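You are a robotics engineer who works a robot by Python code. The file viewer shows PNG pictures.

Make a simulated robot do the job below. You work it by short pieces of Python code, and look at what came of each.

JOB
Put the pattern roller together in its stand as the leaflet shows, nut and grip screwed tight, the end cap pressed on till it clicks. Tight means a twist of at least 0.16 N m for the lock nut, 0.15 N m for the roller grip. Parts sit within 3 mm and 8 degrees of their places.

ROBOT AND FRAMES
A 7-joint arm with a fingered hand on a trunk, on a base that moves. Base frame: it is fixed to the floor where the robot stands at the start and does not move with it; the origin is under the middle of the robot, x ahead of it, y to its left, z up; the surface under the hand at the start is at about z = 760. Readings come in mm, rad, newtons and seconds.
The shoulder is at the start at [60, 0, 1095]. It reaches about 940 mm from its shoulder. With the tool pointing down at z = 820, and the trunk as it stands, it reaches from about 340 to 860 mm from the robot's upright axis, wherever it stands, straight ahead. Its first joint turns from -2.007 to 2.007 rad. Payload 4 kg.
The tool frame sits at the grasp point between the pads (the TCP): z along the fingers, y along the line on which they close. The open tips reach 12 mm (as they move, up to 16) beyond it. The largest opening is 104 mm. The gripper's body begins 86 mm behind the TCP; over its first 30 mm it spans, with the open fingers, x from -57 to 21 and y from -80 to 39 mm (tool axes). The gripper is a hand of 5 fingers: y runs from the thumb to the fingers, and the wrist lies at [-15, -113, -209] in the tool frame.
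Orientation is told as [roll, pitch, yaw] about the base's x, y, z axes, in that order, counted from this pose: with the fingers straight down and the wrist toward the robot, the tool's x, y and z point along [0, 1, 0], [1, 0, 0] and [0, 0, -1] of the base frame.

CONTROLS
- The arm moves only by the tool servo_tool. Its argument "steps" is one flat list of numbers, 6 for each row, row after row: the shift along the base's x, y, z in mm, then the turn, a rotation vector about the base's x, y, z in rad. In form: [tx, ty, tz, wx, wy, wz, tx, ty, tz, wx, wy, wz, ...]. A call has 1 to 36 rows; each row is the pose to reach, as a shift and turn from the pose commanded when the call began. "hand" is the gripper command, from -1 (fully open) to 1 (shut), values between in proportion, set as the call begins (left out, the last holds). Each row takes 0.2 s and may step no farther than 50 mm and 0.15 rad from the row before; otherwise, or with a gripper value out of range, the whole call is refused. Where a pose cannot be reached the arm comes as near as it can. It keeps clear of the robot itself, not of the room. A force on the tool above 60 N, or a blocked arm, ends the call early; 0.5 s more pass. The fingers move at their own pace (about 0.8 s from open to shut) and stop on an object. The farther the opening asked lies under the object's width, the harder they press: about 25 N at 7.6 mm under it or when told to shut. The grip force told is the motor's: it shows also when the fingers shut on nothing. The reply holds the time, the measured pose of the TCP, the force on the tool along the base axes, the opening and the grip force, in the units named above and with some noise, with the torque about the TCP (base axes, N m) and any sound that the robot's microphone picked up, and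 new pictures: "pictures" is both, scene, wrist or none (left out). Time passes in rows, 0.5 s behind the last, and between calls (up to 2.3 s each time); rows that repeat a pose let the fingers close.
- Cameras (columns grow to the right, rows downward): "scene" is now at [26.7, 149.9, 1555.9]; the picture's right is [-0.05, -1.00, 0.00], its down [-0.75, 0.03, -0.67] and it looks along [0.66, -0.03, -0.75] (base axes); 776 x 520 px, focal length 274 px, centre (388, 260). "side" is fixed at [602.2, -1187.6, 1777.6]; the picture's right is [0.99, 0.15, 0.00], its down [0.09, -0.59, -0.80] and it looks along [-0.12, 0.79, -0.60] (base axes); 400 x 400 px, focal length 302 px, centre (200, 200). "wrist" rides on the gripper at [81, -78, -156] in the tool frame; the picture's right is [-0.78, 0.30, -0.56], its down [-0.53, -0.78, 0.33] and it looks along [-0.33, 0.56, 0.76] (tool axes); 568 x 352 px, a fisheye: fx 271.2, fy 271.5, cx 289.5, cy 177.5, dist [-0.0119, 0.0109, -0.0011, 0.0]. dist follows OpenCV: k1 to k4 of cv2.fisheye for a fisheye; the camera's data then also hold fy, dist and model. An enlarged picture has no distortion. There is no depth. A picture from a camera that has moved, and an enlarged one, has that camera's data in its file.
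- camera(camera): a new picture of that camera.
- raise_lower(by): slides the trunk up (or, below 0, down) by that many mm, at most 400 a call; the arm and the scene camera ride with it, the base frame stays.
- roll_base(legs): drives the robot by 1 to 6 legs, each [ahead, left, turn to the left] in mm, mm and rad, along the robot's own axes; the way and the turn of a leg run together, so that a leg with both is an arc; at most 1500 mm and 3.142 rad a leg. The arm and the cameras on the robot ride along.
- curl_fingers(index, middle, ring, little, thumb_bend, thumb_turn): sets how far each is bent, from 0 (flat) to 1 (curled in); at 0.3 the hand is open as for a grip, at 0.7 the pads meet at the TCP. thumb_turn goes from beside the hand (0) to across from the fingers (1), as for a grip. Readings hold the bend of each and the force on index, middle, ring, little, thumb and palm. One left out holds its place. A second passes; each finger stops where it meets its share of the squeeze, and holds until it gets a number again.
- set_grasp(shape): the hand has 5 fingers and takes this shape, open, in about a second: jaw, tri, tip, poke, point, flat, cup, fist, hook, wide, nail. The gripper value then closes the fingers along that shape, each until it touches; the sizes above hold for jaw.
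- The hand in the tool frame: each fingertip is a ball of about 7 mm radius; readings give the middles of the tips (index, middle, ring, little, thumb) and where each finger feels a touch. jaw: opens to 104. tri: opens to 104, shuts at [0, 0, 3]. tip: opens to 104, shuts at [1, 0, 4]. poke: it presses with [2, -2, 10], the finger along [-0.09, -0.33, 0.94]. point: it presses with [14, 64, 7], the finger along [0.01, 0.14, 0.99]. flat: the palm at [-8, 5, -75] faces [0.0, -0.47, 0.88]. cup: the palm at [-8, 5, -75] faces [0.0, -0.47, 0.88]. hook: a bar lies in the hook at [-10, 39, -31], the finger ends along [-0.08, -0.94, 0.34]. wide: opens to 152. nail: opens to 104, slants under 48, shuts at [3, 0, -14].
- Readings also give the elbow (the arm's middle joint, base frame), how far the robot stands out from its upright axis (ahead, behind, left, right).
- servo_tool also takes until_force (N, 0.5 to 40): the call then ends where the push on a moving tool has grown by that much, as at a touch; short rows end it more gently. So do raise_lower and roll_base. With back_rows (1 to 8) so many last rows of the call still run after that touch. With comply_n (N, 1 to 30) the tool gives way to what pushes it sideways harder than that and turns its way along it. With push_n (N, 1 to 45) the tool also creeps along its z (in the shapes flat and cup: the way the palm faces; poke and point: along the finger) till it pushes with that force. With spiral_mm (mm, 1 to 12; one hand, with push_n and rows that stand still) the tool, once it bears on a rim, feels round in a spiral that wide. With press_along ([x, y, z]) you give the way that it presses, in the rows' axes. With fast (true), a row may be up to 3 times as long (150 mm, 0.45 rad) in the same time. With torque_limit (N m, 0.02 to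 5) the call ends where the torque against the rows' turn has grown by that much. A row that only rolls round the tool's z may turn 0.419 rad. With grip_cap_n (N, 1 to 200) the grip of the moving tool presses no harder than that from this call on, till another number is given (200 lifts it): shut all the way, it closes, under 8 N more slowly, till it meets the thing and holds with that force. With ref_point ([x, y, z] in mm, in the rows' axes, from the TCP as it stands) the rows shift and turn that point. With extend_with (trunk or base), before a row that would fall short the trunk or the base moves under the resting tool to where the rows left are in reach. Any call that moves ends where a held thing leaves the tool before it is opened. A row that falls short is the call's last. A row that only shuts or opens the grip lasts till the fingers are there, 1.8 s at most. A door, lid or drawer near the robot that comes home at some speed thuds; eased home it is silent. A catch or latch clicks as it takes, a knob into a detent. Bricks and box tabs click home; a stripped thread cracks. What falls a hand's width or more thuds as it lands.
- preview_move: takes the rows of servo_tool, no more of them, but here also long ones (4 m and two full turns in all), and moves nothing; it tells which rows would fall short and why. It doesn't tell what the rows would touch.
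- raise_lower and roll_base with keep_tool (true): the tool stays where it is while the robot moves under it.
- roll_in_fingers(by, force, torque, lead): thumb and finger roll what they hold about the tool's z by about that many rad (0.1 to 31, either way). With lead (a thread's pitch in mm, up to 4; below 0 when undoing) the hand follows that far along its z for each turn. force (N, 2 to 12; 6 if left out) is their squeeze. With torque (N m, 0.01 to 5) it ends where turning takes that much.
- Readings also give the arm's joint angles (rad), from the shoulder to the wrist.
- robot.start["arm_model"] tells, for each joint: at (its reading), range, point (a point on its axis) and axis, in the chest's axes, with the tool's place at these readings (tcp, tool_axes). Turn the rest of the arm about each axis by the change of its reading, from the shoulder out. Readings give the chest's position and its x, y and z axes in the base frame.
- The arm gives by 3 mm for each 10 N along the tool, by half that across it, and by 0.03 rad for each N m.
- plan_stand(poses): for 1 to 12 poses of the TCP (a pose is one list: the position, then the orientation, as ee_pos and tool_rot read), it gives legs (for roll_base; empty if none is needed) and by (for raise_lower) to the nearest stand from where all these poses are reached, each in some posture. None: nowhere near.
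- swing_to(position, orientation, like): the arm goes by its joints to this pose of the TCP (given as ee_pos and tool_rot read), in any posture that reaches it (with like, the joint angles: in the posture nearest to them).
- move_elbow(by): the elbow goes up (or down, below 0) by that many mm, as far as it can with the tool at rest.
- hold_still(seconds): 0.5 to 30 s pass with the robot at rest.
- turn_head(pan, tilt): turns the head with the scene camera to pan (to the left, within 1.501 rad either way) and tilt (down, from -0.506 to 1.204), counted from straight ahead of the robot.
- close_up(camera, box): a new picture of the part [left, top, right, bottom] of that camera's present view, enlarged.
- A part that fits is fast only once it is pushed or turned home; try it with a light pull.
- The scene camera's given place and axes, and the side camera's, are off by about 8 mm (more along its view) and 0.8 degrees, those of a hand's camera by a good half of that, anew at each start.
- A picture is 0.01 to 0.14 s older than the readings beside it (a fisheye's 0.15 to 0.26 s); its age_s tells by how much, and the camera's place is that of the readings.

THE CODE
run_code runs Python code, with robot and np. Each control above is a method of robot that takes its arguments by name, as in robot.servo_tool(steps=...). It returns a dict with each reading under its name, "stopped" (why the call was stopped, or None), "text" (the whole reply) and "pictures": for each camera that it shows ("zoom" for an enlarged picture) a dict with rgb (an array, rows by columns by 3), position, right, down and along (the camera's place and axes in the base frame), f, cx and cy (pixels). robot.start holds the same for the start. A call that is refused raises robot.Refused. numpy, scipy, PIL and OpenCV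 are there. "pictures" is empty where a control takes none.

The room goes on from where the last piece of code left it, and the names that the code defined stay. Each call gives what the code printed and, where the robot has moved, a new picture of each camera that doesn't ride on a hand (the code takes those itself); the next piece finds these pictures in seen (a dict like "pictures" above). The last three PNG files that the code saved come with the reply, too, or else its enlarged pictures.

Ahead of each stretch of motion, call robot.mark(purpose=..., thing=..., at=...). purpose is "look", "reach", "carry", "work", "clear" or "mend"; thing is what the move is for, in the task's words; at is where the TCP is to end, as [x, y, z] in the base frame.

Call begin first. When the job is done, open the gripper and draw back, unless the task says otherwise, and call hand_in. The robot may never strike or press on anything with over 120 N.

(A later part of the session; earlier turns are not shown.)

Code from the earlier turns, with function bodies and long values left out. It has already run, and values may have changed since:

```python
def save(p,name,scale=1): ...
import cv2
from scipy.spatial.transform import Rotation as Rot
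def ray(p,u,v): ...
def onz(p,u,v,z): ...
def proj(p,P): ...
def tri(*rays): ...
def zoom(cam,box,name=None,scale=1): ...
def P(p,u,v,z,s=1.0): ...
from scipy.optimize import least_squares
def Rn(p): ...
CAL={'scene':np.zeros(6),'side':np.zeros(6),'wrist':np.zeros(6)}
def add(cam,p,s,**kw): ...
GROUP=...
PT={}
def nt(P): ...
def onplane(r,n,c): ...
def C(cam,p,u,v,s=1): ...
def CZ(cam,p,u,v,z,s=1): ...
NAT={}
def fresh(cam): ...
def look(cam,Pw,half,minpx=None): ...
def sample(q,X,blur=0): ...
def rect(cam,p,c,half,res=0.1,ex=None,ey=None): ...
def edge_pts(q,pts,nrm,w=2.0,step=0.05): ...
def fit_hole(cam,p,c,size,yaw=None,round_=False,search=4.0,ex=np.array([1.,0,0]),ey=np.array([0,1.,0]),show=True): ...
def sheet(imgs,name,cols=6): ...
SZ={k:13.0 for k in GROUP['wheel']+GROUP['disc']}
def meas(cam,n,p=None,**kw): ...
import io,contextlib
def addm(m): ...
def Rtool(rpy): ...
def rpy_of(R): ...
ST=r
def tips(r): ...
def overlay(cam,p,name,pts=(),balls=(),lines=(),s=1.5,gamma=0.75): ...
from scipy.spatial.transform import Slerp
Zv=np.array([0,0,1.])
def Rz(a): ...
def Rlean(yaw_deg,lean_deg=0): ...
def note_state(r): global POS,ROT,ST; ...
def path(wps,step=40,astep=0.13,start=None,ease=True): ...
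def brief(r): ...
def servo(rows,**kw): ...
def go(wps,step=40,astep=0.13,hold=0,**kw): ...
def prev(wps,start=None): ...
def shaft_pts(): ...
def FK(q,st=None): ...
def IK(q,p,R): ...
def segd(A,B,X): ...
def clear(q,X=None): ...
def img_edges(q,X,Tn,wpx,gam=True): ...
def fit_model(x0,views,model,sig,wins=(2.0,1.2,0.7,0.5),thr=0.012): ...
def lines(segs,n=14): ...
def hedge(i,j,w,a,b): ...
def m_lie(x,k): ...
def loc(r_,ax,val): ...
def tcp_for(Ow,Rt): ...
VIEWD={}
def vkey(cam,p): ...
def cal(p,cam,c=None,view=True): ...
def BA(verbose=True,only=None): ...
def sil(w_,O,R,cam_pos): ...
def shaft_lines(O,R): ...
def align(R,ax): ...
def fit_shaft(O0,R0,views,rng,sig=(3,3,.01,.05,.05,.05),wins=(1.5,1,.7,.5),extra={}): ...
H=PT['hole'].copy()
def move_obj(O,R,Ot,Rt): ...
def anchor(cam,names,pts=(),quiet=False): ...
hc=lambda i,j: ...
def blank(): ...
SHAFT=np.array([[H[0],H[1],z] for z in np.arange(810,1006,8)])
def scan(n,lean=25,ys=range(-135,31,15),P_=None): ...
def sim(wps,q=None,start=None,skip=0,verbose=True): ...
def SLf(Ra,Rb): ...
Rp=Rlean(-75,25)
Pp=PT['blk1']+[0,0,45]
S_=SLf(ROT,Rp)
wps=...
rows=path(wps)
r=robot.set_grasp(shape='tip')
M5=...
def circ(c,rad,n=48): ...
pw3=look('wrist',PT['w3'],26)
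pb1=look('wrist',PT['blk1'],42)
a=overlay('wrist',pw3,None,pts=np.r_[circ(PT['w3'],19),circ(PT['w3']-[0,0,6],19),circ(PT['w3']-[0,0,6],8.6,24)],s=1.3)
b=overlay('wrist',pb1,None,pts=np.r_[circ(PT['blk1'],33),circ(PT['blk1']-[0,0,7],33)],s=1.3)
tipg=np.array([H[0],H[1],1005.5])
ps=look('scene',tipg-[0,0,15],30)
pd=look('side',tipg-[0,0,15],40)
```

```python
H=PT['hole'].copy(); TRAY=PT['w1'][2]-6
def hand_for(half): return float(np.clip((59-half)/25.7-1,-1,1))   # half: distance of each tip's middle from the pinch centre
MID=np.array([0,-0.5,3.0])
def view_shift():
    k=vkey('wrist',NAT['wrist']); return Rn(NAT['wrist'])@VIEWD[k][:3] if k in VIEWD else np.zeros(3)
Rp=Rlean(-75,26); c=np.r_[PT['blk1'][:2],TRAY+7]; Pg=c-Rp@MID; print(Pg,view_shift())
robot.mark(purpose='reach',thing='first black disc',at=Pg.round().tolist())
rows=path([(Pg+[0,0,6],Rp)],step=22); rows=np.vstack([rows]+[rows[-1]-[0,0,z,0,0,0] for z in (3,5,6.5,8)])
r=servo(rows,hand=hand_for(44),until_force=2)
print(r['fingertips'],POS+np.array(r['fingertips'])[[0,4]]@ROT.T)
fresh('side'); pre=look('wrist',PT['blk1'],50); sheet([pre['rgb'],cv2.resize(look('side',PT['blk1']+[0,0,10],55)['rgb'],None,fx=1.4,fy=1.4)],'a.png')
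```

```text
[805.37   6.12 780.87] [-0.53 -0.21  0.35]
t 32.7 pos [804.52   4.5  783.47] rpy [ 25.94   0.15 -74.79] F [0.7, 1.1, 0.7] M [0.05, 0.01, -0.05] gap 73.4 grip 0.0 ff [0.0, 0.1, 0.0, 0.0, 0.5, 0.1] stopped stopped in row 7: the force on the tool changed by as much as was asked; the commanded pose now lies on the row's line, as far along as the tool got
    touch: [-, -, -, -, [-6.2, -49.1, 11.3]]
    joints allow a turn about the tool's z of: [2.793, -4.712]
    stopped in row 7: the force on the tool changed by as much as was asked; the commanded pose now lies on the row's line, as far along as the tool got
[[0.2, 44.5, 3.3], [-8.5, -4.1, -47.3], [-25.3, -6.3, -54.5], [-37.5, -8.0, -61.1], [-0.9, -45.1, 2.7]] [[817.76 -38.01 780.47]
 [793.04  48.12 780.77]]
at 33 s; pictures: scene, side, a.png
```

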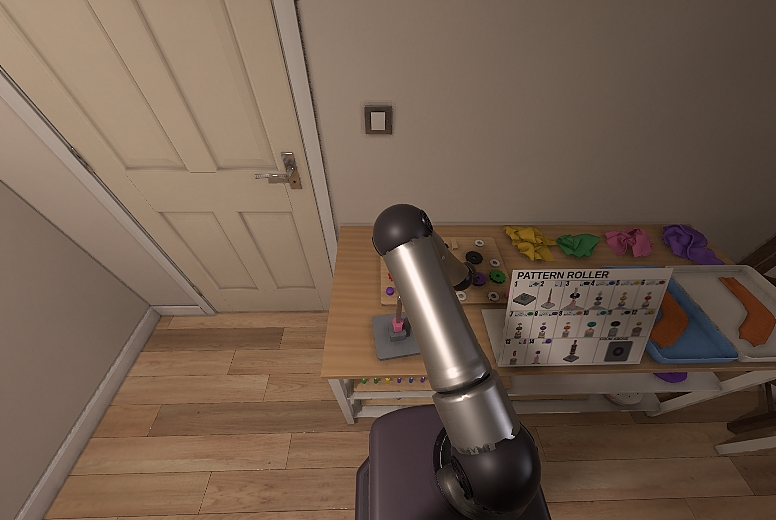

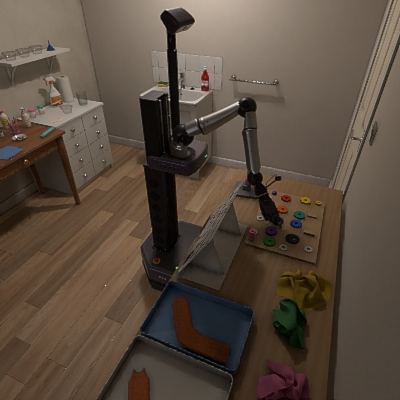

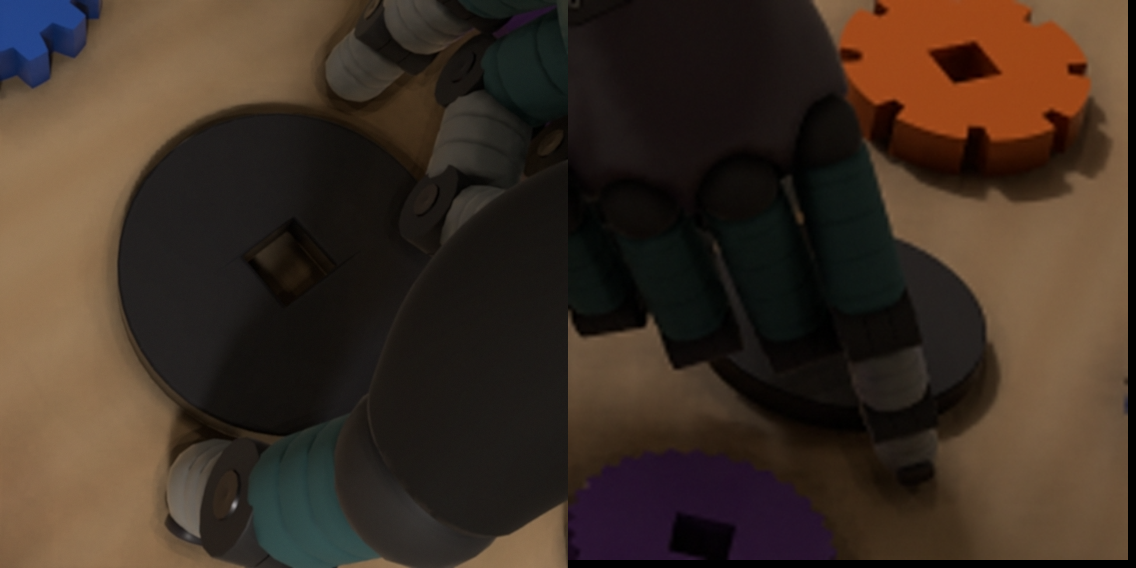

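```python
SZ['blk1']=SZ['blk2']=13.3
for k in GROUP['wheel']: SZ[k]=12.7
for k in GROUP['washer']: SZ[k]=17.35
m=meas('wrist','blk1',pre); mb=meas('wrist','blue'); mo=meas('wrist','org')
mid=POS+ROT@np.array(ST['fingertips'])[[0,4]].mean(0); d=m['c']-mid; d[2]=-0.5; print('shift',d)
r=servo([np.r_[d,0,0,0]]*2,hand=1,grip_cap_n=8)
print(r['fingertips'],POS+np.array(r['fingertips'])[[0,4]]@ROT.T)
pre=look('wrist',PT['blk1'],50); PRE=(POS.copy(),ROT.copy())
robot.mark(purpose='carry',thing='first black disc',at=(POS+[0,0,20]).round().tolist())
r=servo([[0,0,z,0,0,0] for z in (4,12,20)])
print(r['fingertips'])
fresh('side'); post=look('wrist',PT['blk1']+[0,0,20],50); sheet([pre['rgb'],post['rgb'],cv2.resize(look('side',PT['blk1']+[0,0,25],55)['rgb'],None,fx=1.4,fy=1.4)],'a.png')
```

```text
wrist blk1 [806.44   6.07 778.13] d [-0.08 -0.88  0.  ] yaw -17.6 size 13.34 rms 0.04
wrist blue [897.85  -6.9  782.17] d [ 0.17 -0.79  0.  ] yaw -17.3 size 12.74 rms 0.01
wrist org [838.79  97.42 782.18] d [-0.02 -0.77  0.  ] yaw 25.2 size 12.74 rms 0.01
shift [ 1.04  1.01 -0.5 ]
t 33.8 pos [804.58   5.61 784.54] rpy [ 25.92   0.14 -74.84] F [0.0, 0.8, 3.1] M [0.02, 0.01, 0.04] gap 60.0 grip 8.3 ff [3.3, 0.1, 0.0, 0.0, 3.2, 0.1] stopped None
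    touch: [[-1.9, 32.7, 6.6], -, -, -, [-2.3, -37.3, 8.0]]
    joints allow a turn about the tool's z of: [2.793, -4.712]
[[0.4, 36.0, 3.9], [-8.4, -4.2, -48.1], [-25.3, -7.5, -56.2], [-36.6, -7.7, -62.4], [1.1, -39.1, 3.4]] [[815.99 -28.59 781.12]
 [796.75  44.   782.05]]
t 35.1 pos [803.67   5.53 803.57] rpy [ 25.83   0.01 -74.91] F [-0.4, 0.5, 0.6] M [-0.04, 0.01, 0.0] gap 43.5 grip 8.0 ff [5.6, 0.0, 0.1, 0.0, 5.4, 0.0] stopped None
    touch: [[-4.6, 30.9, 10.3], -, -, -, [-6.3, -34.6, 10.4]]
    joints allow a turn about the tool's z of: [2.793, -4.887]
[[-0.5, 27.7, 3.9], [-8.9, -1.4, -58.0], [-24.9, -6.0, -64.1], [-37.1, -5.2, -70.5], [0.3, -31.1, 2.8]]
at 35 s; pictures: scene, side, a.png
```

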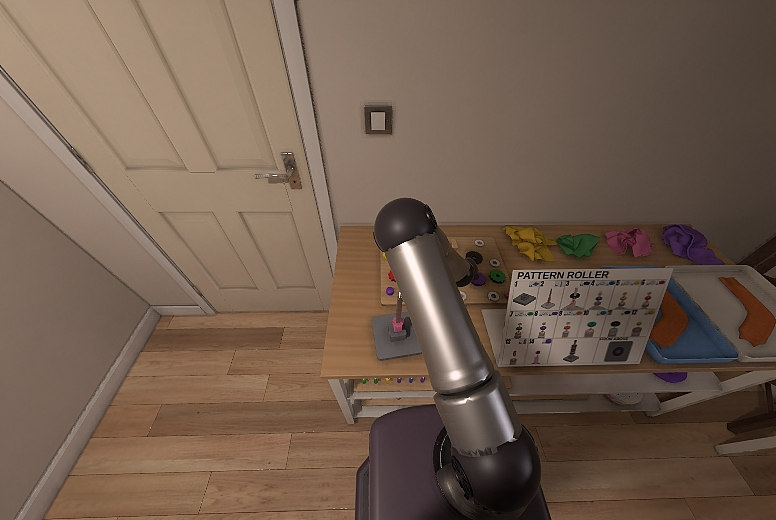

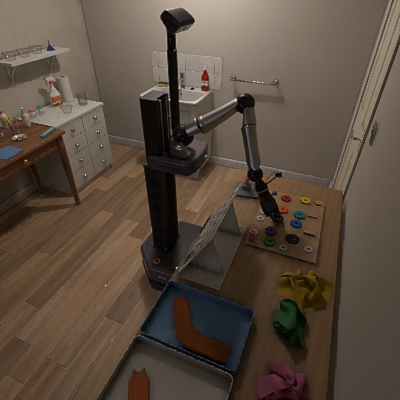

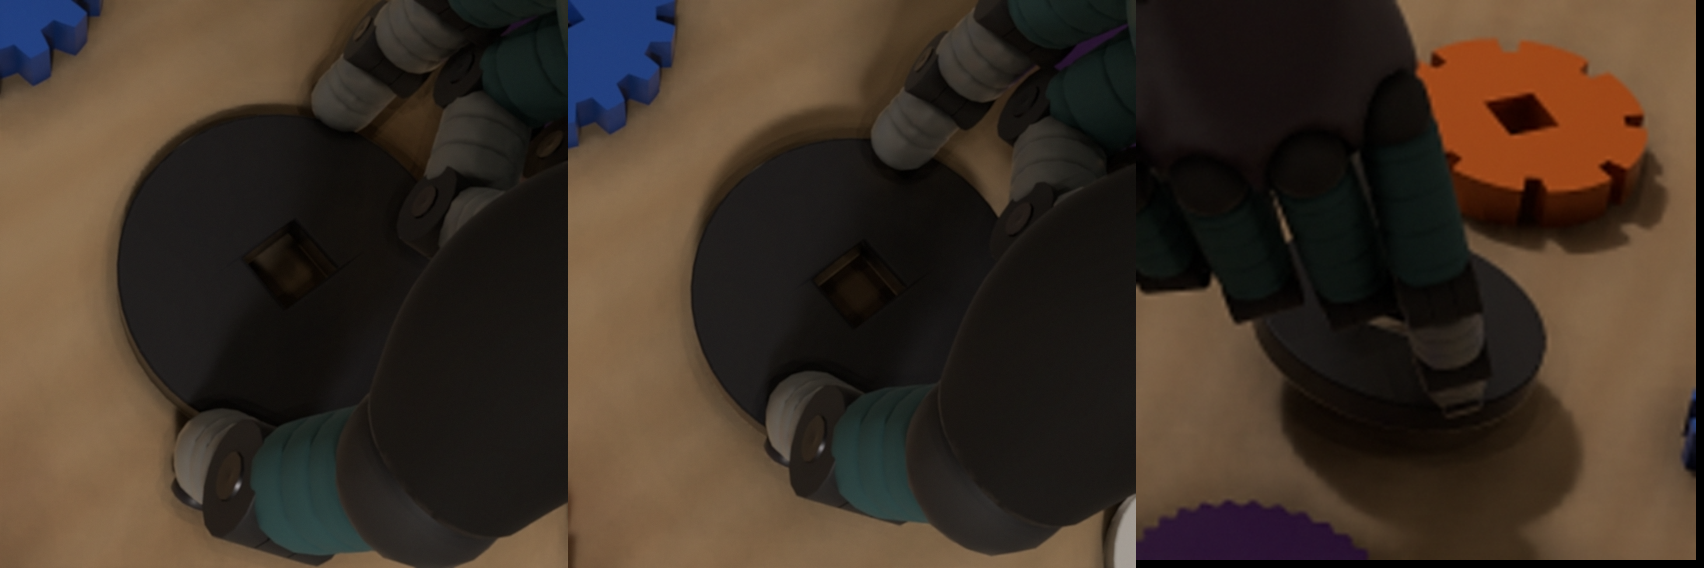

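```python
OUT={}; THK={k:11 for k in GROUP['wheel']}; THK.update({k:7 for k in GROUP['disc']}); THK.update({k:6 for k in GROUP['washer']}); THK['nut']=12
def ring(rad,n=120): a=np.linspace(0,2*np.pi,n,endpoint=False); return np.c_[rad*np.cos(a),rad*np.sin(a),0*a],np.c_[-np.sin(a),np.cos(a),0*a]
def square(sz,n=9):
    h=sz/2; k=0.36*sz; return lines([([h,-k,0],[h,k,0]),([k,h,0],[-k,h,0]),([-h,k,0],[-h,-k,0]),([-k,-h,0],[k,-h,0])],n)
for k in GROUP['disc']: OUT[k]=ring(32.0)
for k in GROUP['washer']: OUT[k]=ring(18.05,72)
def hand_caps():
    f=np.array(ST['fingertips']); i,t=f[0],f[4]
    caps=[(i,i+[0,14,-22],9),(i+[0,14,-22],[10,38,-75],11),(t,t+[0,-8,-20],9),(t+[0,-8,-20],[0,-48,-55],11.5),([0,-48,-62],[0,-55,-100],19),
          (f[1],[-9,10,-30],9),([-9,10,-30],[-9,35,-32],11),([-9,35,-32],[-9,35,-70],11),(f[2],[-26,8,-35],10),([-26,8,-35],[-26,32,-35],11),([-26,32,-35],[-26,32,-75],11),([-42,25,-42],[-42,25,-75],11),([-17,20,-95],[-17,-50,-125],38)]
    return [(POS+ROT@np.array(a,float),POS+ROT@np.array(b,float),r_) for a,b,r_ in caps]
def visible(X,cp,caps):
    ok=np.ones(len(X),bool)
    for A,B,r_ in caps:
        for a in np.linspace(0,1,8):
            Cc=A+(B-A)*a; d=cp-X; L=np.linalg.norm(d,axis=1); d=d/L[:,None]; s=np.clip(((Cc-X)*d).sum(1),0,L)
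            ok&=np.linalg.norm(X+d*s[:,None]-Cc,axis=1)>r_
    return ok
def fit_part(n,O0,R0,views,sig=(2,2,3,.06,.06,.06),wins=(2,1.3,.8,.5,.4),name='a.png',extra_caps=[]):
    caps=hand_caps()+list(extra_caps); sg={}
    for c,p,k in views:
        cp=cal(p,c)['position']; cl=R0.T@(cp-O0); X,Tn=OUT[n]; X=X.copy()
        nr=np.c_[Tn[:,1],-Tn[:,0],0*Tn[:,0]]; face=((cl-X)*nr).sum(1)>0
        if n[:3]=='blk': X[face,2]=-THK[n]      # black rim: use the silhouette
        Xh,Th=ring(SZ[n]/2,36) if (n[0]=='w' or n=='nut') else square(SZ[n])
        X=np.r_[X,Xh];Tn=np.r_[Tn,Th]; ok=visible(X@R0.T+O0,cp,caps); sg[k]=(X[ok],Tn[ok])
    views=[v for v in views if len(sg[v[2]][0])>8]
    def model(x,k):
        R=Rot.from_rotvec(x[3:6]).as_matrix()@R0; return sg[k][0]@R.T+O0+x[:3],sg[k][1]@R.T
    x,sd,info=fit_model(np.zeros(6),views,model,sig,wins=wins,thr=0.008)
    O,R=O0+x[:3],Rot.from_rotvec(x[3:6]).as_matrix()@R0
    print(n,'at',O,'tilt deg',np.degrees(R[:2,2]),'yaw %.1f'%np.degrees(np.arctan2(R[1,0],R[0,0])),'sd',sd[:3],np.degrees(sd[3:]),info,'| in tool',ROT.T@(O-POS))
    if name: sheet([overlay(c,p,None,pts=model(x,k)[0],s=568/p['rgb'].shape[0],gamma=0.6) for c,p,k in views],name)
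    return O,R
pd=look('side',PT['blk1']+[0,0,15],40)
O0=m['c']+[-1,0,13.5]; R0=Rz(np.radians(-17.4))
O,R=fit_part('blk1',O0,R0,[('wrist',post,'w'),('side',pd,'d')],wins=(3,2,1.3,.8,.5,.4))
```

```text
blk1 at [804.28   7.36 792.87] tilt deg [3.09 1.06] yaw -19.5 sd [0.02 0.03 0.06] [0.15 0.14 0.48] inliers 101 of 174 | in tool [-3.7  -1.61 10.1 ]
at 35 s; pictures: a.png
```

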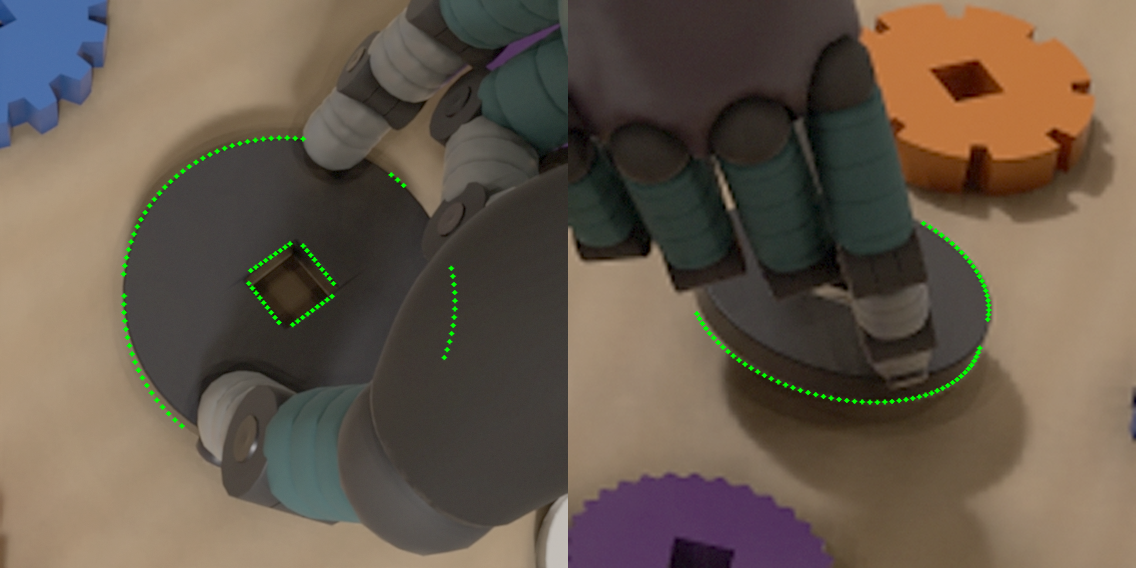

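```python
TIP=np.array([H[0],H[1],1006.0]); SY=-5.9
def nearest_yaw(R,yaw=None):
    yaw=SY if yaw is None else yaw
    y=np.degrees(np.arctan2(R[1,0],R[0,0])); return Rz(np.radians(yaw+90*np.round((y-yaw)/90)))
def carry_wps(n,O,R,Rt,gap=7):
    pt,Rtt=move_obj(O,R,TIP+[0,0,gap+THK[n]],Rt); S_=SLf(ROT,Rtt)
    d=POS-pt; d[2]=0; L=np.linalg.norm(d); u=d/L
    wps=[(POS+[0,0,12],ROT)] if POS[2]<795 else []
    wps+=[(np.r_[(POS-u*0.08*L)[:2],POS[2]+75],S_(0.08)),(np.r_[(pt+u*max(0.45*L,85))[:2],pt[2]-25],S_(0.6)),(pt+u*35+[0,0,14],S_(0.97)),(pt,Rtt)]
    return wps
Oin=ROT.T@(O-POS); Rin=ROT.T@R
wps=carry_wps('blk1',O,R,nearest_yaw(R)); sim(wps,skip=-5); rows=path(wps)
pv=robot.preview_move(steps=rows.ravel().tolist())['text']; print(pv)
if pv.startswith('every row'):
    robot.mark(purpose='carry',thing='first black disc',at=wps[-1][0].round().tolist())
    r=servo(np.vstack([rows,rows[-1:]])); print(r['fingertips'],r['joint angles'],r['elbow'])
    fresh('side');fresh('scene'); Ow=POS+ROT@Oin
    vs=[('wrist',look('wrist',Ow,42),'w'),('side',look('side',Ow-[0,0,8],45),'d')]
    O,R=fit_part('blk1',Ow,ROT@Rin,vs)
    sheet([look('wrist',Ow,14)['rgb'],look('scene',Ow-[0,0,15],60)['rgb']],'b.png')
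```

```text
13 rows; easel {'fore': 77, 'wrist': 77, 'palm': 81, 'cam': 171, 'fing': 80} shaft {'fore': 88, 'wrist': 98, 'palm': 106, 'cam': 157, 'fing': 65} ik err 0.140 q [-1.95  1.07 -1.95  2.44  1.28  0.66  0.31] elbow [ 243.06  545.66 1263.26]
every row is in reach
fingertips at the last pose, as now bent (base frame): [[661.0, 241.0, 1027.0], [614.0, 248.0, 1077.0], [597.0, 244.0, 1074.0], [585.0, 237.0, 1073.0], [633.0, 292.0, 1028.0]]
t 39.6 pos [ 645.38  264.28 1029.47] rpy [ 29.14   0.38 -61.67] F [0.0, 0.1, 1.2] M [0.0, -0.02, 0.01] gap 42.9 grip 7.6 ff [5.3, 0.0, 0.0, 0.0, 5.3, 0.0] stopped None
    touch: [[-5.0, 29.8, 11.2], -, -, -, [-5.2, -34.0, 10.7]]
    joints allow a turn about the tool's z of: [1.047, -0.349]
[[-0.5, 27.7, 3.9], [-8.9, -1.4, -58.0], [-26.2, -5.0, -65.2], [-37.1, -5.2, -70.5], [0.3, -31.1, 2.8]] [-0.588, -0.129, -0.04, 2.431, 1.922, -0.585, -0.604] [244.3, 227.7, 1441.1]
blk1 at [ 645.96  266.83 1020.11] tilt deg [3.48 0.77] yaw -4.4 sd [0.04 0.03 0.08] [0.22 0.19 0.46] inliers 81 of 183 | in tool [-3.06 -1.91  9.03]
at 40 s; pictures: scene, side, a.png, b.png
```

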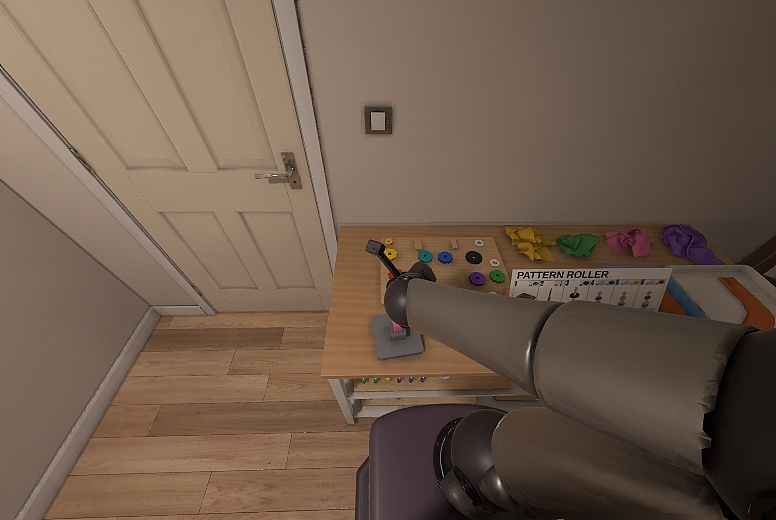

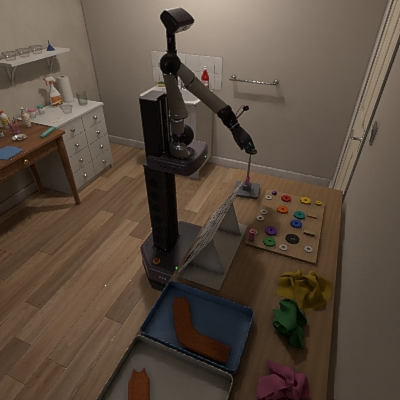

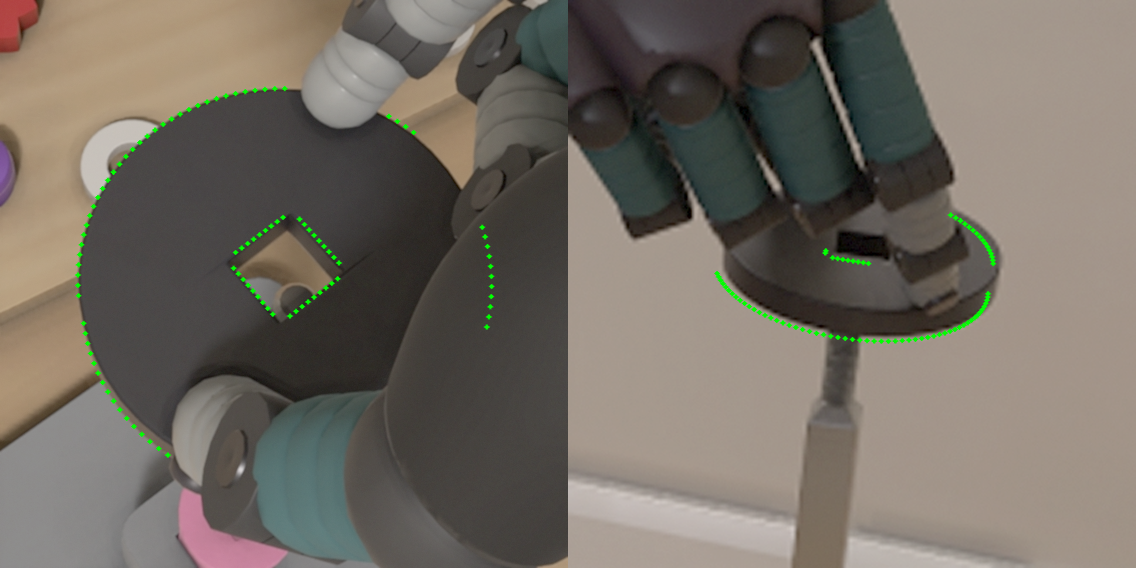

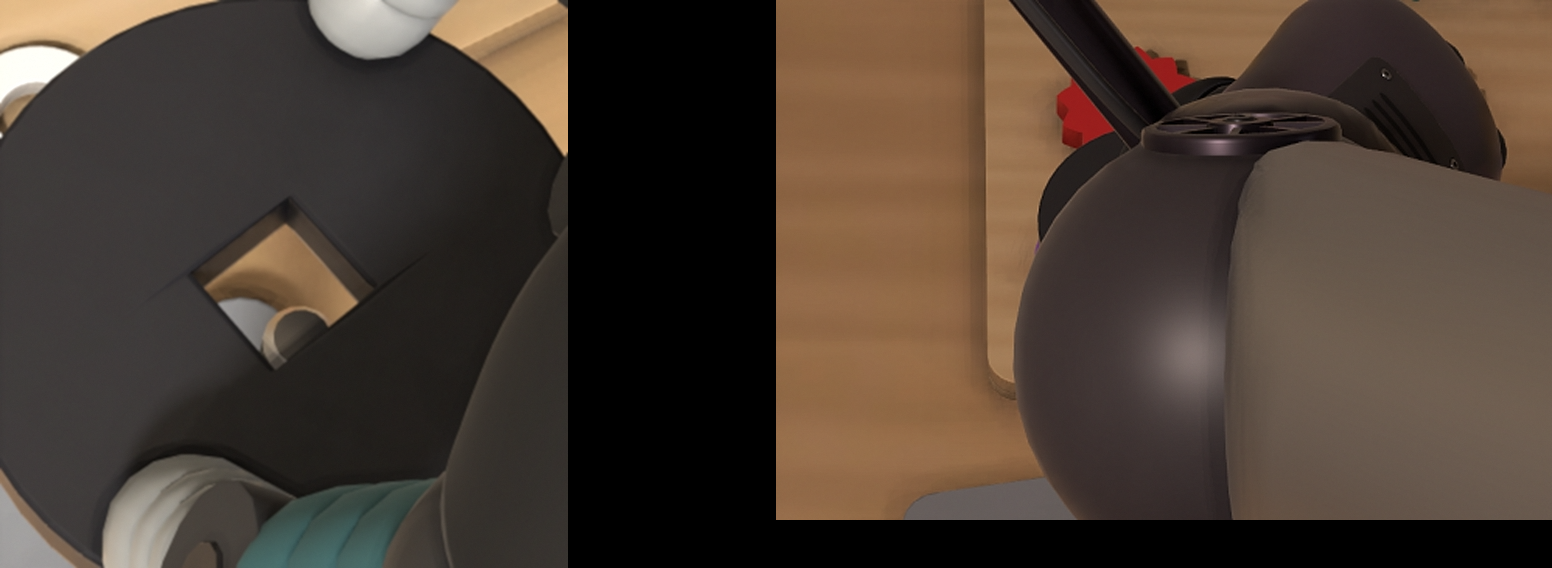

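```python
def tip_model(cam,cp,tip):
    """edge points of the shaft's end, relative to the tip's middle"""
    if cam=='wrist':
        X,Tn=ring(3.95,40); X[:,2]=-1.0; d=cp-tip; ok=(X[:,:2]@d[:2])<0.3*4*np.linalg.norm(d[:2])
        return X[ok],Tn[ok]
    d=cp-tip; s=np.array([-d[1],d[0],0]); s/=np.linalg.norm(s); Rq=Rz(np.radians(SY))
    sg=[(k*3.9*s+[0,0,-3],k*3.9*s+[0,0,-19]) for k in (1,-1)]
    for ij in sil(11.8,tip,Rq,cp): sg.append(tuple(Rq@np.array(a) for a in hedge(*ij,11.8,-31,-50)))
    return lines(sg,8)
def fit_both(n,O0,R0,tip0,views,sigO=(2,2,1.5),sigR=(.06,.06,.06),wins=(2.5,1.6,1,.6,.4),name='a.png'):
    """part pose and shaft tip; x = part(6), tip(3), wrist view shift(3)"""
    caps=hand_caps(); sg={}
    for c,p,k in views:
        cp=cal(p,c)['position']; cl=R0.T@(cp-O0); X,Tn=OUT[n]; X=X.copy()
        nr=np.c_[Tn[:,1],-Tn[:,0],0*Tn[:,0]]; face=((cl-X)*nr).sum(1)>0
        if n[:3]=='blk': X[face,2]=-THK[n]
        Xh,Th=ring(SZ[n]/2,36) if (n[0]=='w' or n=='nut') else square(SZ[n])
        X=np.r_[X,Xh];Tn=np.r_[Tn,Th]; ok=visible(X@R0.T+O0,cp,caps)
        Xt,Tt=tip_model(c,cp,tip0); W_=Xt+tip0; okt=visible(W_,cp,caps)
        for zz in (0,-THK[n]):
            s=(O0[2]+zz-W_[:,2])/(cp[2]-W_[:,2]); Q=(W_+(cp-W_)*s[:,None]-O0)@R0; rr=np.linalg.norm(Q[:,:2],axis=1)
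            inh=rr<SZ[n]/2-.4 if (n[0]=='w' or n=='nut') else np.abs(Q[:,:2]).max(1)<SZ[n]/2-.6
            okt&=(s<0)|inh|(rr>np.linalg.norm(OUT[n][0][:,:2],axis=1).max()+1)
        sg[k]=(X[ok],Tn[ok],Xt[okt],Tt[okt],c)
    def model(x,k):
        X,Tn,Xt,Tt,c=sg[k]; R=Rot.from_rotvec(x[3:6]).as_matrix()@R0; sh=-x[9:12] if c=='wrist' else 0
        return np.r_[X@R.T+O0+x[:3]+(x[9:12] if c!='wrist' else 0),Xt+tip0+x[6:9]+sh],np.r_[Tn@R.T,Tt]
    x,sd,info=fit_model(np.zeros(12),views,model,list(sigO)+list(sigR)+[1.5,1.5,.3]+[1.2,1.2,1.0],wins=wins,thr=0.008)
    O,R=O0+x[:3]+x[9:12],Rot.from_rotvec(x[3:6]).as_matrix()@R0; tip=tip0+x[6:9]
    print(n,'part-tip',O-tip,'tilt deg',np.degrees(R[:2,2]),'yaw %.1f'%np.degrees(np.arctan2(R[1,0],R[0,0])),'sd',np.degrees(sd[3:6]),info,'tip',tip,'view',x[9:12],'in tool',ROT.T@(O-x[9:12]-POS),'tip pts',[len(v[2]) for v in sg.values()])
    if name: sheet([overlay(c,p,None,pts=model(x,k)[0],s=568/p['rgb'].shape[0],gamma=0.6) for c,p,k in views],name)
    return O-x[9:12],R,tip-x[9:12]     # in the frame of the arm's readings
Ow=POS+ROT@Oin
Ow_,Rw_=fit_part('blk1',Ow,ROT@Rin,vs[:1],name=None)
pz=look('wrist',Ow,14); print('tip by eye',CZ('wrist',pz,298,338,1005.5),CZ('wrist',vs[0][1],294,299,1005.5))
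O,R,tipn=fit_both('blk1',Ow_,ROT@Rin,TIP+[0.5,0,0],vs)
```

```text
blk1 at [ 646.7   266.39 1017.14] tilt deg [1.87 2.61] yaw -4.1 sd [0.04 0.04 0.15] [0.22 0.18 0.39] inliers 74 of 101 | in tool [-4.12 -1.14 11.83]
tip by eye [ 643.68  265.23 1005.5 ] [ 644.21  264.93 1005.5 ]
blk1 part-tip [ 2.1  -0.21 12.1 ] tilt deg [2.22 1.14] yaw -7.3 sd [0.13 0.11 0.48] inliers 155 of 229 tip [ 645.7   272.75 1005.97] view [1.21 6.19 0.26] in tool [-3.9  -1.17 11.18] tip pts [21, 22]
at 40 s; pictures: a.png
```

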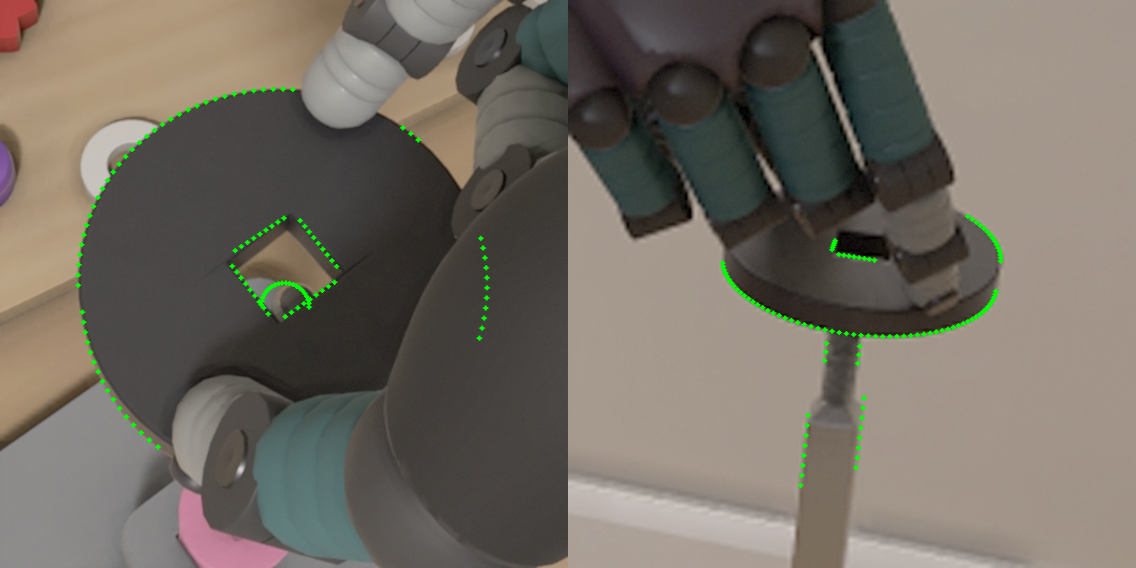

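```python
pd=vs[1][1]; s_=568/400
print('shoulder',onplane(C('side',pd,832-568,427,s_),np.array([0,1.,0]),H[1]-5.9))
print(ST['ee_pos'],ST['tool_rot'],POS,FK(ST['joint angles'])[0],ST['chest position'])
tp_=POS+np.array(ST['fingertips'])@ROT.T
a=overlay('side',pd,None,pts=[POS+ROT@[-5,29.8,11.2]],balls=[(tp_[0],7)],s=1.7)
b=cv2.resize(pz['rgb'][200:400,190:390],None,fx=3.4,fy=3.4,interpolation=cv2.INTER_CUBIC)
sheet([a,b],'a.png'); save(NAT['wrist'],'b.png',1.5)
for n in ['red','yel','org','teal','nut','blue']:
    try: meas('wrist',n)
    except Exception as e: print(n,e)
for n in ['nut','yel','teal','blue','pur']: meas('scene',n)
```

```text
shoulder [644.8  259.13 976.93]
[646.7, 265.6, 1030.5] [0.508, 0.005, -1.075] [ 645.38  264.28 1029.47] [ 644.86  264.99 1030.3 ] [227.3, 258.9, 1092.7]
wrist red [860.46 202.03 782.14] d [-3.57  0.55  0.  ] yaw -22.2 size 12.50 rms 0.04
wrist yel [962.4  196.65 782.16] d [-4.33  0.59  0.  ] yaw -2.8 size 12.47 rms 0.01
wrist org [835.25  99.25 782.18] d [-3.56  1.05  0.  ] yaw 25.2 size 12.49 rms 0.04
wrist teal [917.08  67.56 782.16] d [-4.15  1.39  0.  ] yaw -8.0 size 12.47 rms 0.02
wrist nut [1027.81  182.58  783.15] d [-4.86  0.7   0.  ] yaw -0.0 size 8.43 rms 0.03
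wrist blue [893.65  -4.2  782.17] d [-4.03  1.91  0.  ] yaw -17.4 size 12.48 rms 0.04
scene nut [1032.67  181.72  783.15] d [ 0.   -0.15  0.  ] yaw 0.0 size 8.54 rms 0.04
scene yel [966.71 195.94 782.16] d [-0.02 -0.13  0.  ] yaw -2.7 size 12.62 rms 0.06
scene teal [921.14  66.02 782.16] d [-0.09 -0.14  0.  ] yaw -8.3 size 12.59 rms 0.09
scene blue [897.54  -6.19 782.17] d [-0.14 -0.08  0.  ] yaw -16.2 size 12.65 rms 0.05
scene pur [772.19 -77.35 782.16] d [-0.09 -0.11  0.  ] yaw -11.5 size 12.62 rms 0.06
at 40 s; pictures: a.png, b.png
```

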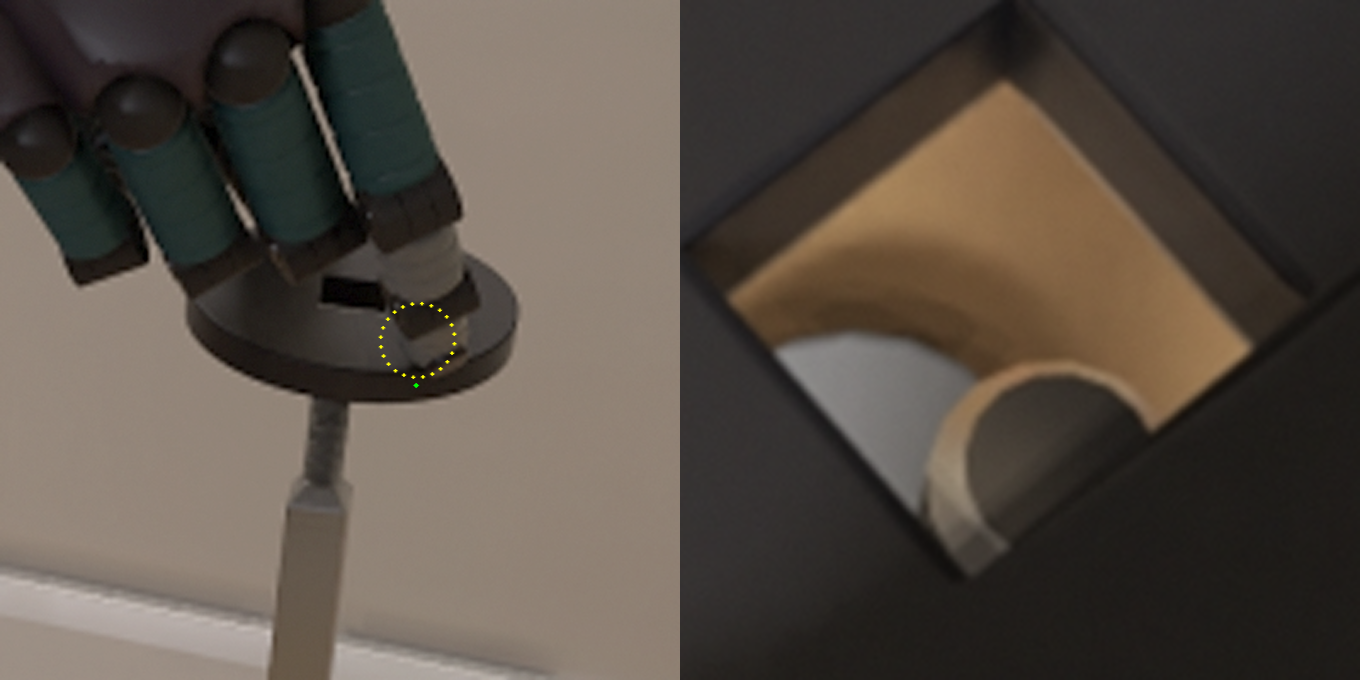

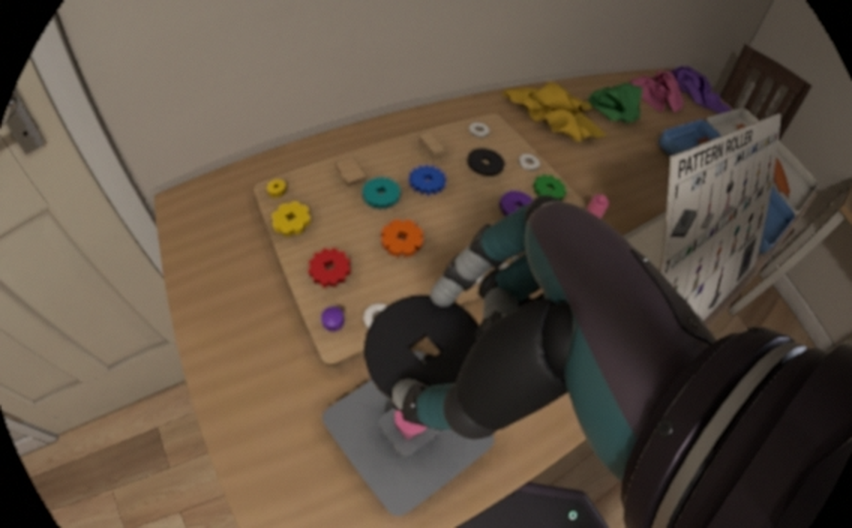

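```python
def anchor(cam,names,pts=(),quiet=False,sp=2.0,sr=.003,search=5.5):
    key=vkey(cam,NAT[cam]); VIEWD.pop(key,None); ob=list(pts); caps=hand_caps() if cam=='wrist' else []
    for n in names:
        q=cal(NAT[cam],cam); uv=proj(q,PT[n])[0]; Hh,Ww=NAT[cam]['rgb'].shape[:2]
        if not(12<uv[0]<Ww-12 and 12<uv[1]<Hh-12) or (cam=='wrist' and abs(uv[0]-289)>235) or not visible(PT[n][None],q['position'],caps)[0]: continue
        with contextlib.redirect_stdout(io.StringIO()): m=meas(cam,n,search=search)
        if m['rms']<0.085 and abs(m['size']-SZ[n])<0.6: ob.append((m['p'],*m['uv'],PT[n]))
    def f(d):
        out=[d]
        for p,u,v,X in ob:
            c=CAL[cam].copy(); c[:6]+=d*VS; o,dd=ray(cal(p,cam,c,False),u,v); out.append(np.cross(X-o,dd)/(0.08+0.00015*np.linalg.norm(X-o)))
        return np.concatenate(out)
    VS=np.array([sp]*3+[sr]*3); s=least_squares(f,np.zeros(6),loss='soft_l1',f_scale=2); VIEWD[key]=s.x*VS
    Rc=Rn(NAT[cam]); sh=Rc@VIEWD[key][:3]+np.cross(Rc@VIEWD[key][3:],POS-NAT[cam]['position'])
    if not quiet: print('anchor',cam,len(ob),'shift at tcp',sh,'turn mrad',Rc@VIEWD[key][3:]*1000,'max res',np.abs(s.fun[6:]).max().round(1) if ob else None)
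    return sh
ONTRAY=['nut','yel','red','teal','blue','org','blk2','pur','grn','w1','w2','w3','w4','w5','w6']
sh=anchor('wrist',ONTRAY)
def tip_model(cam,cp,tip):
    Rq=Rz(np.radians(SY))
    if cam=='wrist':
        X,Tn=ring(3.85,40); X[:,2]=-1.0; d=cp-tip; ok=(X[:,:2]@d[:2])<0.3*4*np.linalg.norm(d[:2])
        return X[ok],Tn[ok]
    d=cp-tip; s=np.array([-d[1],d[0],0]); s/=np.linalg.norm(s)
    sg=[(k*3.75*s+[0,0,-3],k*3.75*s+[0,0,-19]) for k in (1,-1)]
    for ij in sil(11.8,tip,Rq,cp): sg.append(tuple(Rq@np.array(a) for a in hedge(*ij,11.8,-31,-50)))
    if cam=='side': sg.append((Rq@[-4.5,-5.9,-29],Rq@[4.5,-5.9,-29]))
    return lines(sg,8)
def fit_both(n,O0,R0,tip0,views,sigO=(2,2,1.5),sigR=(.06,.06,.06),wins=(2.5,1.6,1,.6,.4),name='a.png',sv=.5,stip=(1.2,1.2,.2)):
    caps=hand_caps(); sg={}
    for c,p,k in views:
        cp=cal(p,c)['position']; cl=R0.T@(cp-O0); X,Tn=OUT[n]; X=X.copy()
        nr=np.c_[Tn[:,1],-Tn[:,0],0*Tn[:,0]]; face=((cl-X)*nr).sum(1)>0
        if n[:3]=='blk': X[face,2]=-THK[n]
        Xh,Th=ring(SZ[n]/2,36) if (n[0]=='w' or n=='nut') else square(SZ[n])
        X=np.r_[X,Xh];Tn=np.r_[Tn,Th]; ok=visible(X@R0.T+O0,cp,caps)
        Xt,Tt=tip_model(c,cp,tip0); W_=Xt+tip0; okt=visible(W_,cp,caps)
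        for zz in (0,-THK[n]):
            s=(O0[2]+zz-W_[:,2])/(cp[2]-W_[:,2]); Q=(W_+(cp-W_)*s[:,None]-O0)@R0; rr=np.linalg.norm(Q[:,:2],axis=1)
            inh=rr<SZ[n]/2-.4 if (n[0]=='w' or n=='nut') else np.abs(Q[:,:2]).max(1)<SZ[n]/2-.6
            okt&=(s<0)|inh|(rr>np.linalg.norm(OUT[n][0][:,:2],axis=1).max()+1)
        sg[k]=(X[ok],Tn[ok],Xt[okt],Tt[okt],c)
    def model(x,k):
        X,Tn,Xt,Tt,c=sg[k]; R=Rot.from_rotvec(x[3:6]).as_matrix()@R0; sh=-x[9:12] if c=='wrist' else 0
        return np.r_[X@R.T+O0+x[:3]+(x[9:12] if c!='wrist' else 0),Xt+tip0+x[6:9]+sh],np.r_[Tn@R.T,Tt]
    x,sd,info=fit_model(np.zeros(12),views,model,list(sigO)+list(sigR)+list(stip)+[sv]*3,wins=wins,thr=0.008)
    O,R=O0+x[:3]+x[9:12],Rot.from_rotvec(x[3:6]).as_matrix()@R0; tip=tip0+x[6:9]
    print(n,'part-tip',O-tip,'tilt deg',np.degrees(R[:2,2]),'yaw %.1f'%np.degrees(np.arctan2(R[1,0],R[0,0])),'sd',np.degrees(sd[3:6]),info,'tip',tip,'view',x[9:12],'tip pts',[len(v[2]) for v in sg.values()])
    if name: sheet([overlay(c,p,None,pts=model(x,k)[0],s=568/p['rgb'].shape[0],gamma=0.6) for c,p,k in views],name)
    return O,R,tip
O,R,tipn=fit_both('blk1',Ow_+sh,ROT@Rin,TIP,vs)
print(CZ('wrist',pz,299,338,1005.5))
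mh=fit_hole('wrist',pz,O,13.3,ex=R[:,0],ey=R[:,1],yaw=0,search=1.5); print(mh['c'],np.degrees(mh['yaw']),mh['size'],mh['rms'])
for uv in [((1012-680)/3.4+190,200),(190,243/3.4+200),((968-680)/3.4+190,578/3.4+200),((1318-680)/3.4+190,297/3.4+200)]: print(onplane(C('wrist',pz,*uv),R[:,2],O@R[:,2]))
```

```text
anchor wrist 8 shift at tcp [1.67 0.45 1.8 ] turn mrad [-1.21 -2.02  0.23] max res 0.3
blk1 part-tip [ 2.45  1.41 14.07] tilt deg [2.16 1.48] yaw -2.5 sd [0.14 0.1  0.52] inliers 151 of 235 tip [ 645.38  267.04 1006.  ] view [-0.37  1.59  0.24] tip pts [17, 32]
[ 645.71  264.96 1005.5 ]
[ 648.16  266.86 1020.1 ] -1.9973180182736887 13.001627851064379 0.07190696508817407
[ 653.91  260.6  1020.05]
[ 654.94  272.88 1019.69]
[ 642.06  273.7  1020.15]
[ 641.23  260.55 1020.53]
at 40 s; pictures: a.png
```

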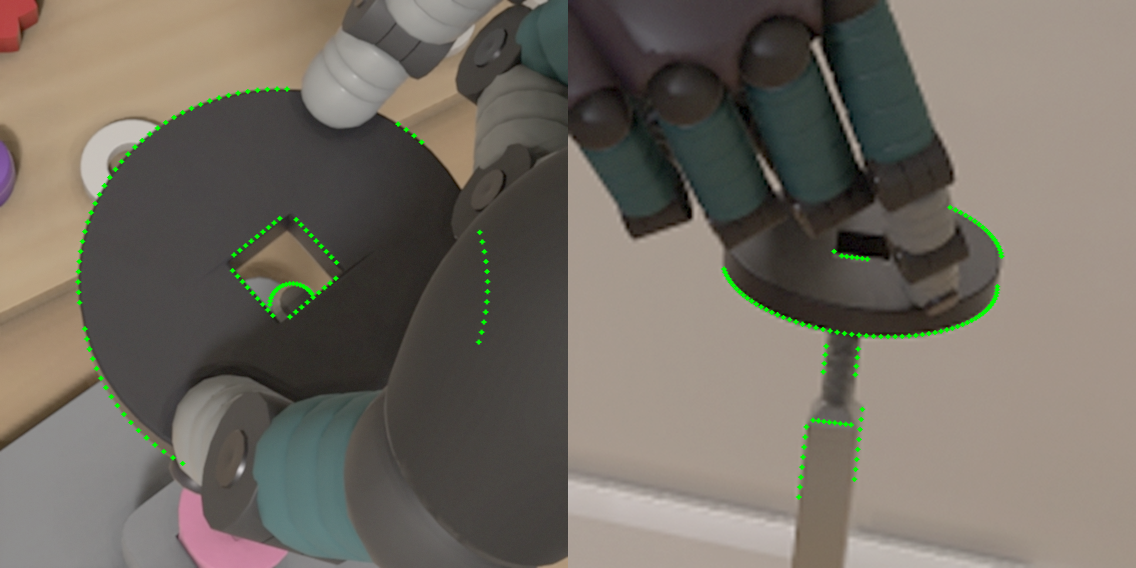

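```python
STACK=854.3
def slide_rows(O,R,tip,n,yaw_err,level=0.0,over=3):
    Rc=Rz(np.radians(-yaw_err))
    if level: Rc=Rot.from_rotvec(level*np.cross(R[:,2],Zv)).as_matrix()@Rc
    rv=Rot.from_matrix(Rc).as_rotvec(); arm=O-SH-POS
    base=np.r_[tip[:2]-O[:2],0]+arm-Rc@arm
    depth=O[2]-(STACK+THK[n]); gap=O[2]-THK[n]-1006
    zs=[min(2,gap*0.3),gap*0.7,gap+5,gap+14,gap+21,gap+25,gap+29,gap+34]
    zs=[z for z in zs if z<depth-5]
    while zs[-1]<depth-25: zs.append(zs[-1]+15)
    zs+=[depth-4,depth-1.5,depth+1,depth+over]
    zs=sorted(zs)
    lat=np.r_[H[:2]-tip[:2],0]
    return np.array([np.r_[base+[0,0,-z]+lat*np.clip((z-gap-30)/(1006-30-790),0,1),rv] for z in zs]),depth
SH=sh
rows,depth=slide_rows(np.array([648.1,266.9,1020.1]),R,np.array([645.7,265.0,1006]),'blk1',2.4,level=0.3)
pv=robot.preview_move(steps=rows.ravel().tolist())['text']; print(pv,depth)
if pv.startswith('every row'):
    robot.mark(purpose='carry',thing='first black disc',at=(POS+rows[-3,:3]).round().tolist()); z0=POS[2]
    r=servo(rows,until_force=4); print('down',z0-POS[2],r['fingertips'],r['joint angles'])
    fresh('side');fresh('scene'); c=np.r_[H[:2],POS[2]]
    sheet([look('wrist',c,60)['rgb'],cv2.resize(look('side',c+[0,0,50],110)['rgb'],None,fx=1.42,fy=1.42)],'a.png')
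```

```text
every row is in reach
fingertips at the last pose, as now bent (base frame): [[658.0, 238.0, 865.0], [610.0, 248.0, 914.0], [593.0, 243.0, 912.0], [581.0, 237.0, 911.0], [631.0, 291.0, 866.0]] 158.80000000000007
t 47.6 pos [642.94 261.64 871.17] rpy [ 29.84   0.36 -63.66] F [0.0, -0.7, 1.0] M [-0.01, -0.01, 0.03] gap 43.1 grip 7.8 ff [6.2, 0.0, 0.1, 0.0, 5.4, 0.0] stopped stopped in row 19: the force on the tool changed by as much as was asked; the commanded pose now lies on the row's line, as far along as the tool got
    touch: [[-4.6, 29.7, 10.8], -, -, -, [-6.1, -32.8, 11.4]]
    joints allow a turn about the tool's z of: [5.061, -6.283]
    stopped in row 19: the force on the tool changed by as much as was asked; the commanded pose now lies on the row's line, as far along as the tool got
down 158.2952328361796 [[-0.5, 27.7, 3.9], [-8.9, -1.4, -58.0], [-26.2, -5.0, -65.2], [-37.1, -5.2, -70.5], [0.3, -31.1, 2.8]] [-0.522, 0.538, 0.038, 2.506, 0.927, -0.752, 0.642]
at 48 s; pictures: scene, side, a.png
```

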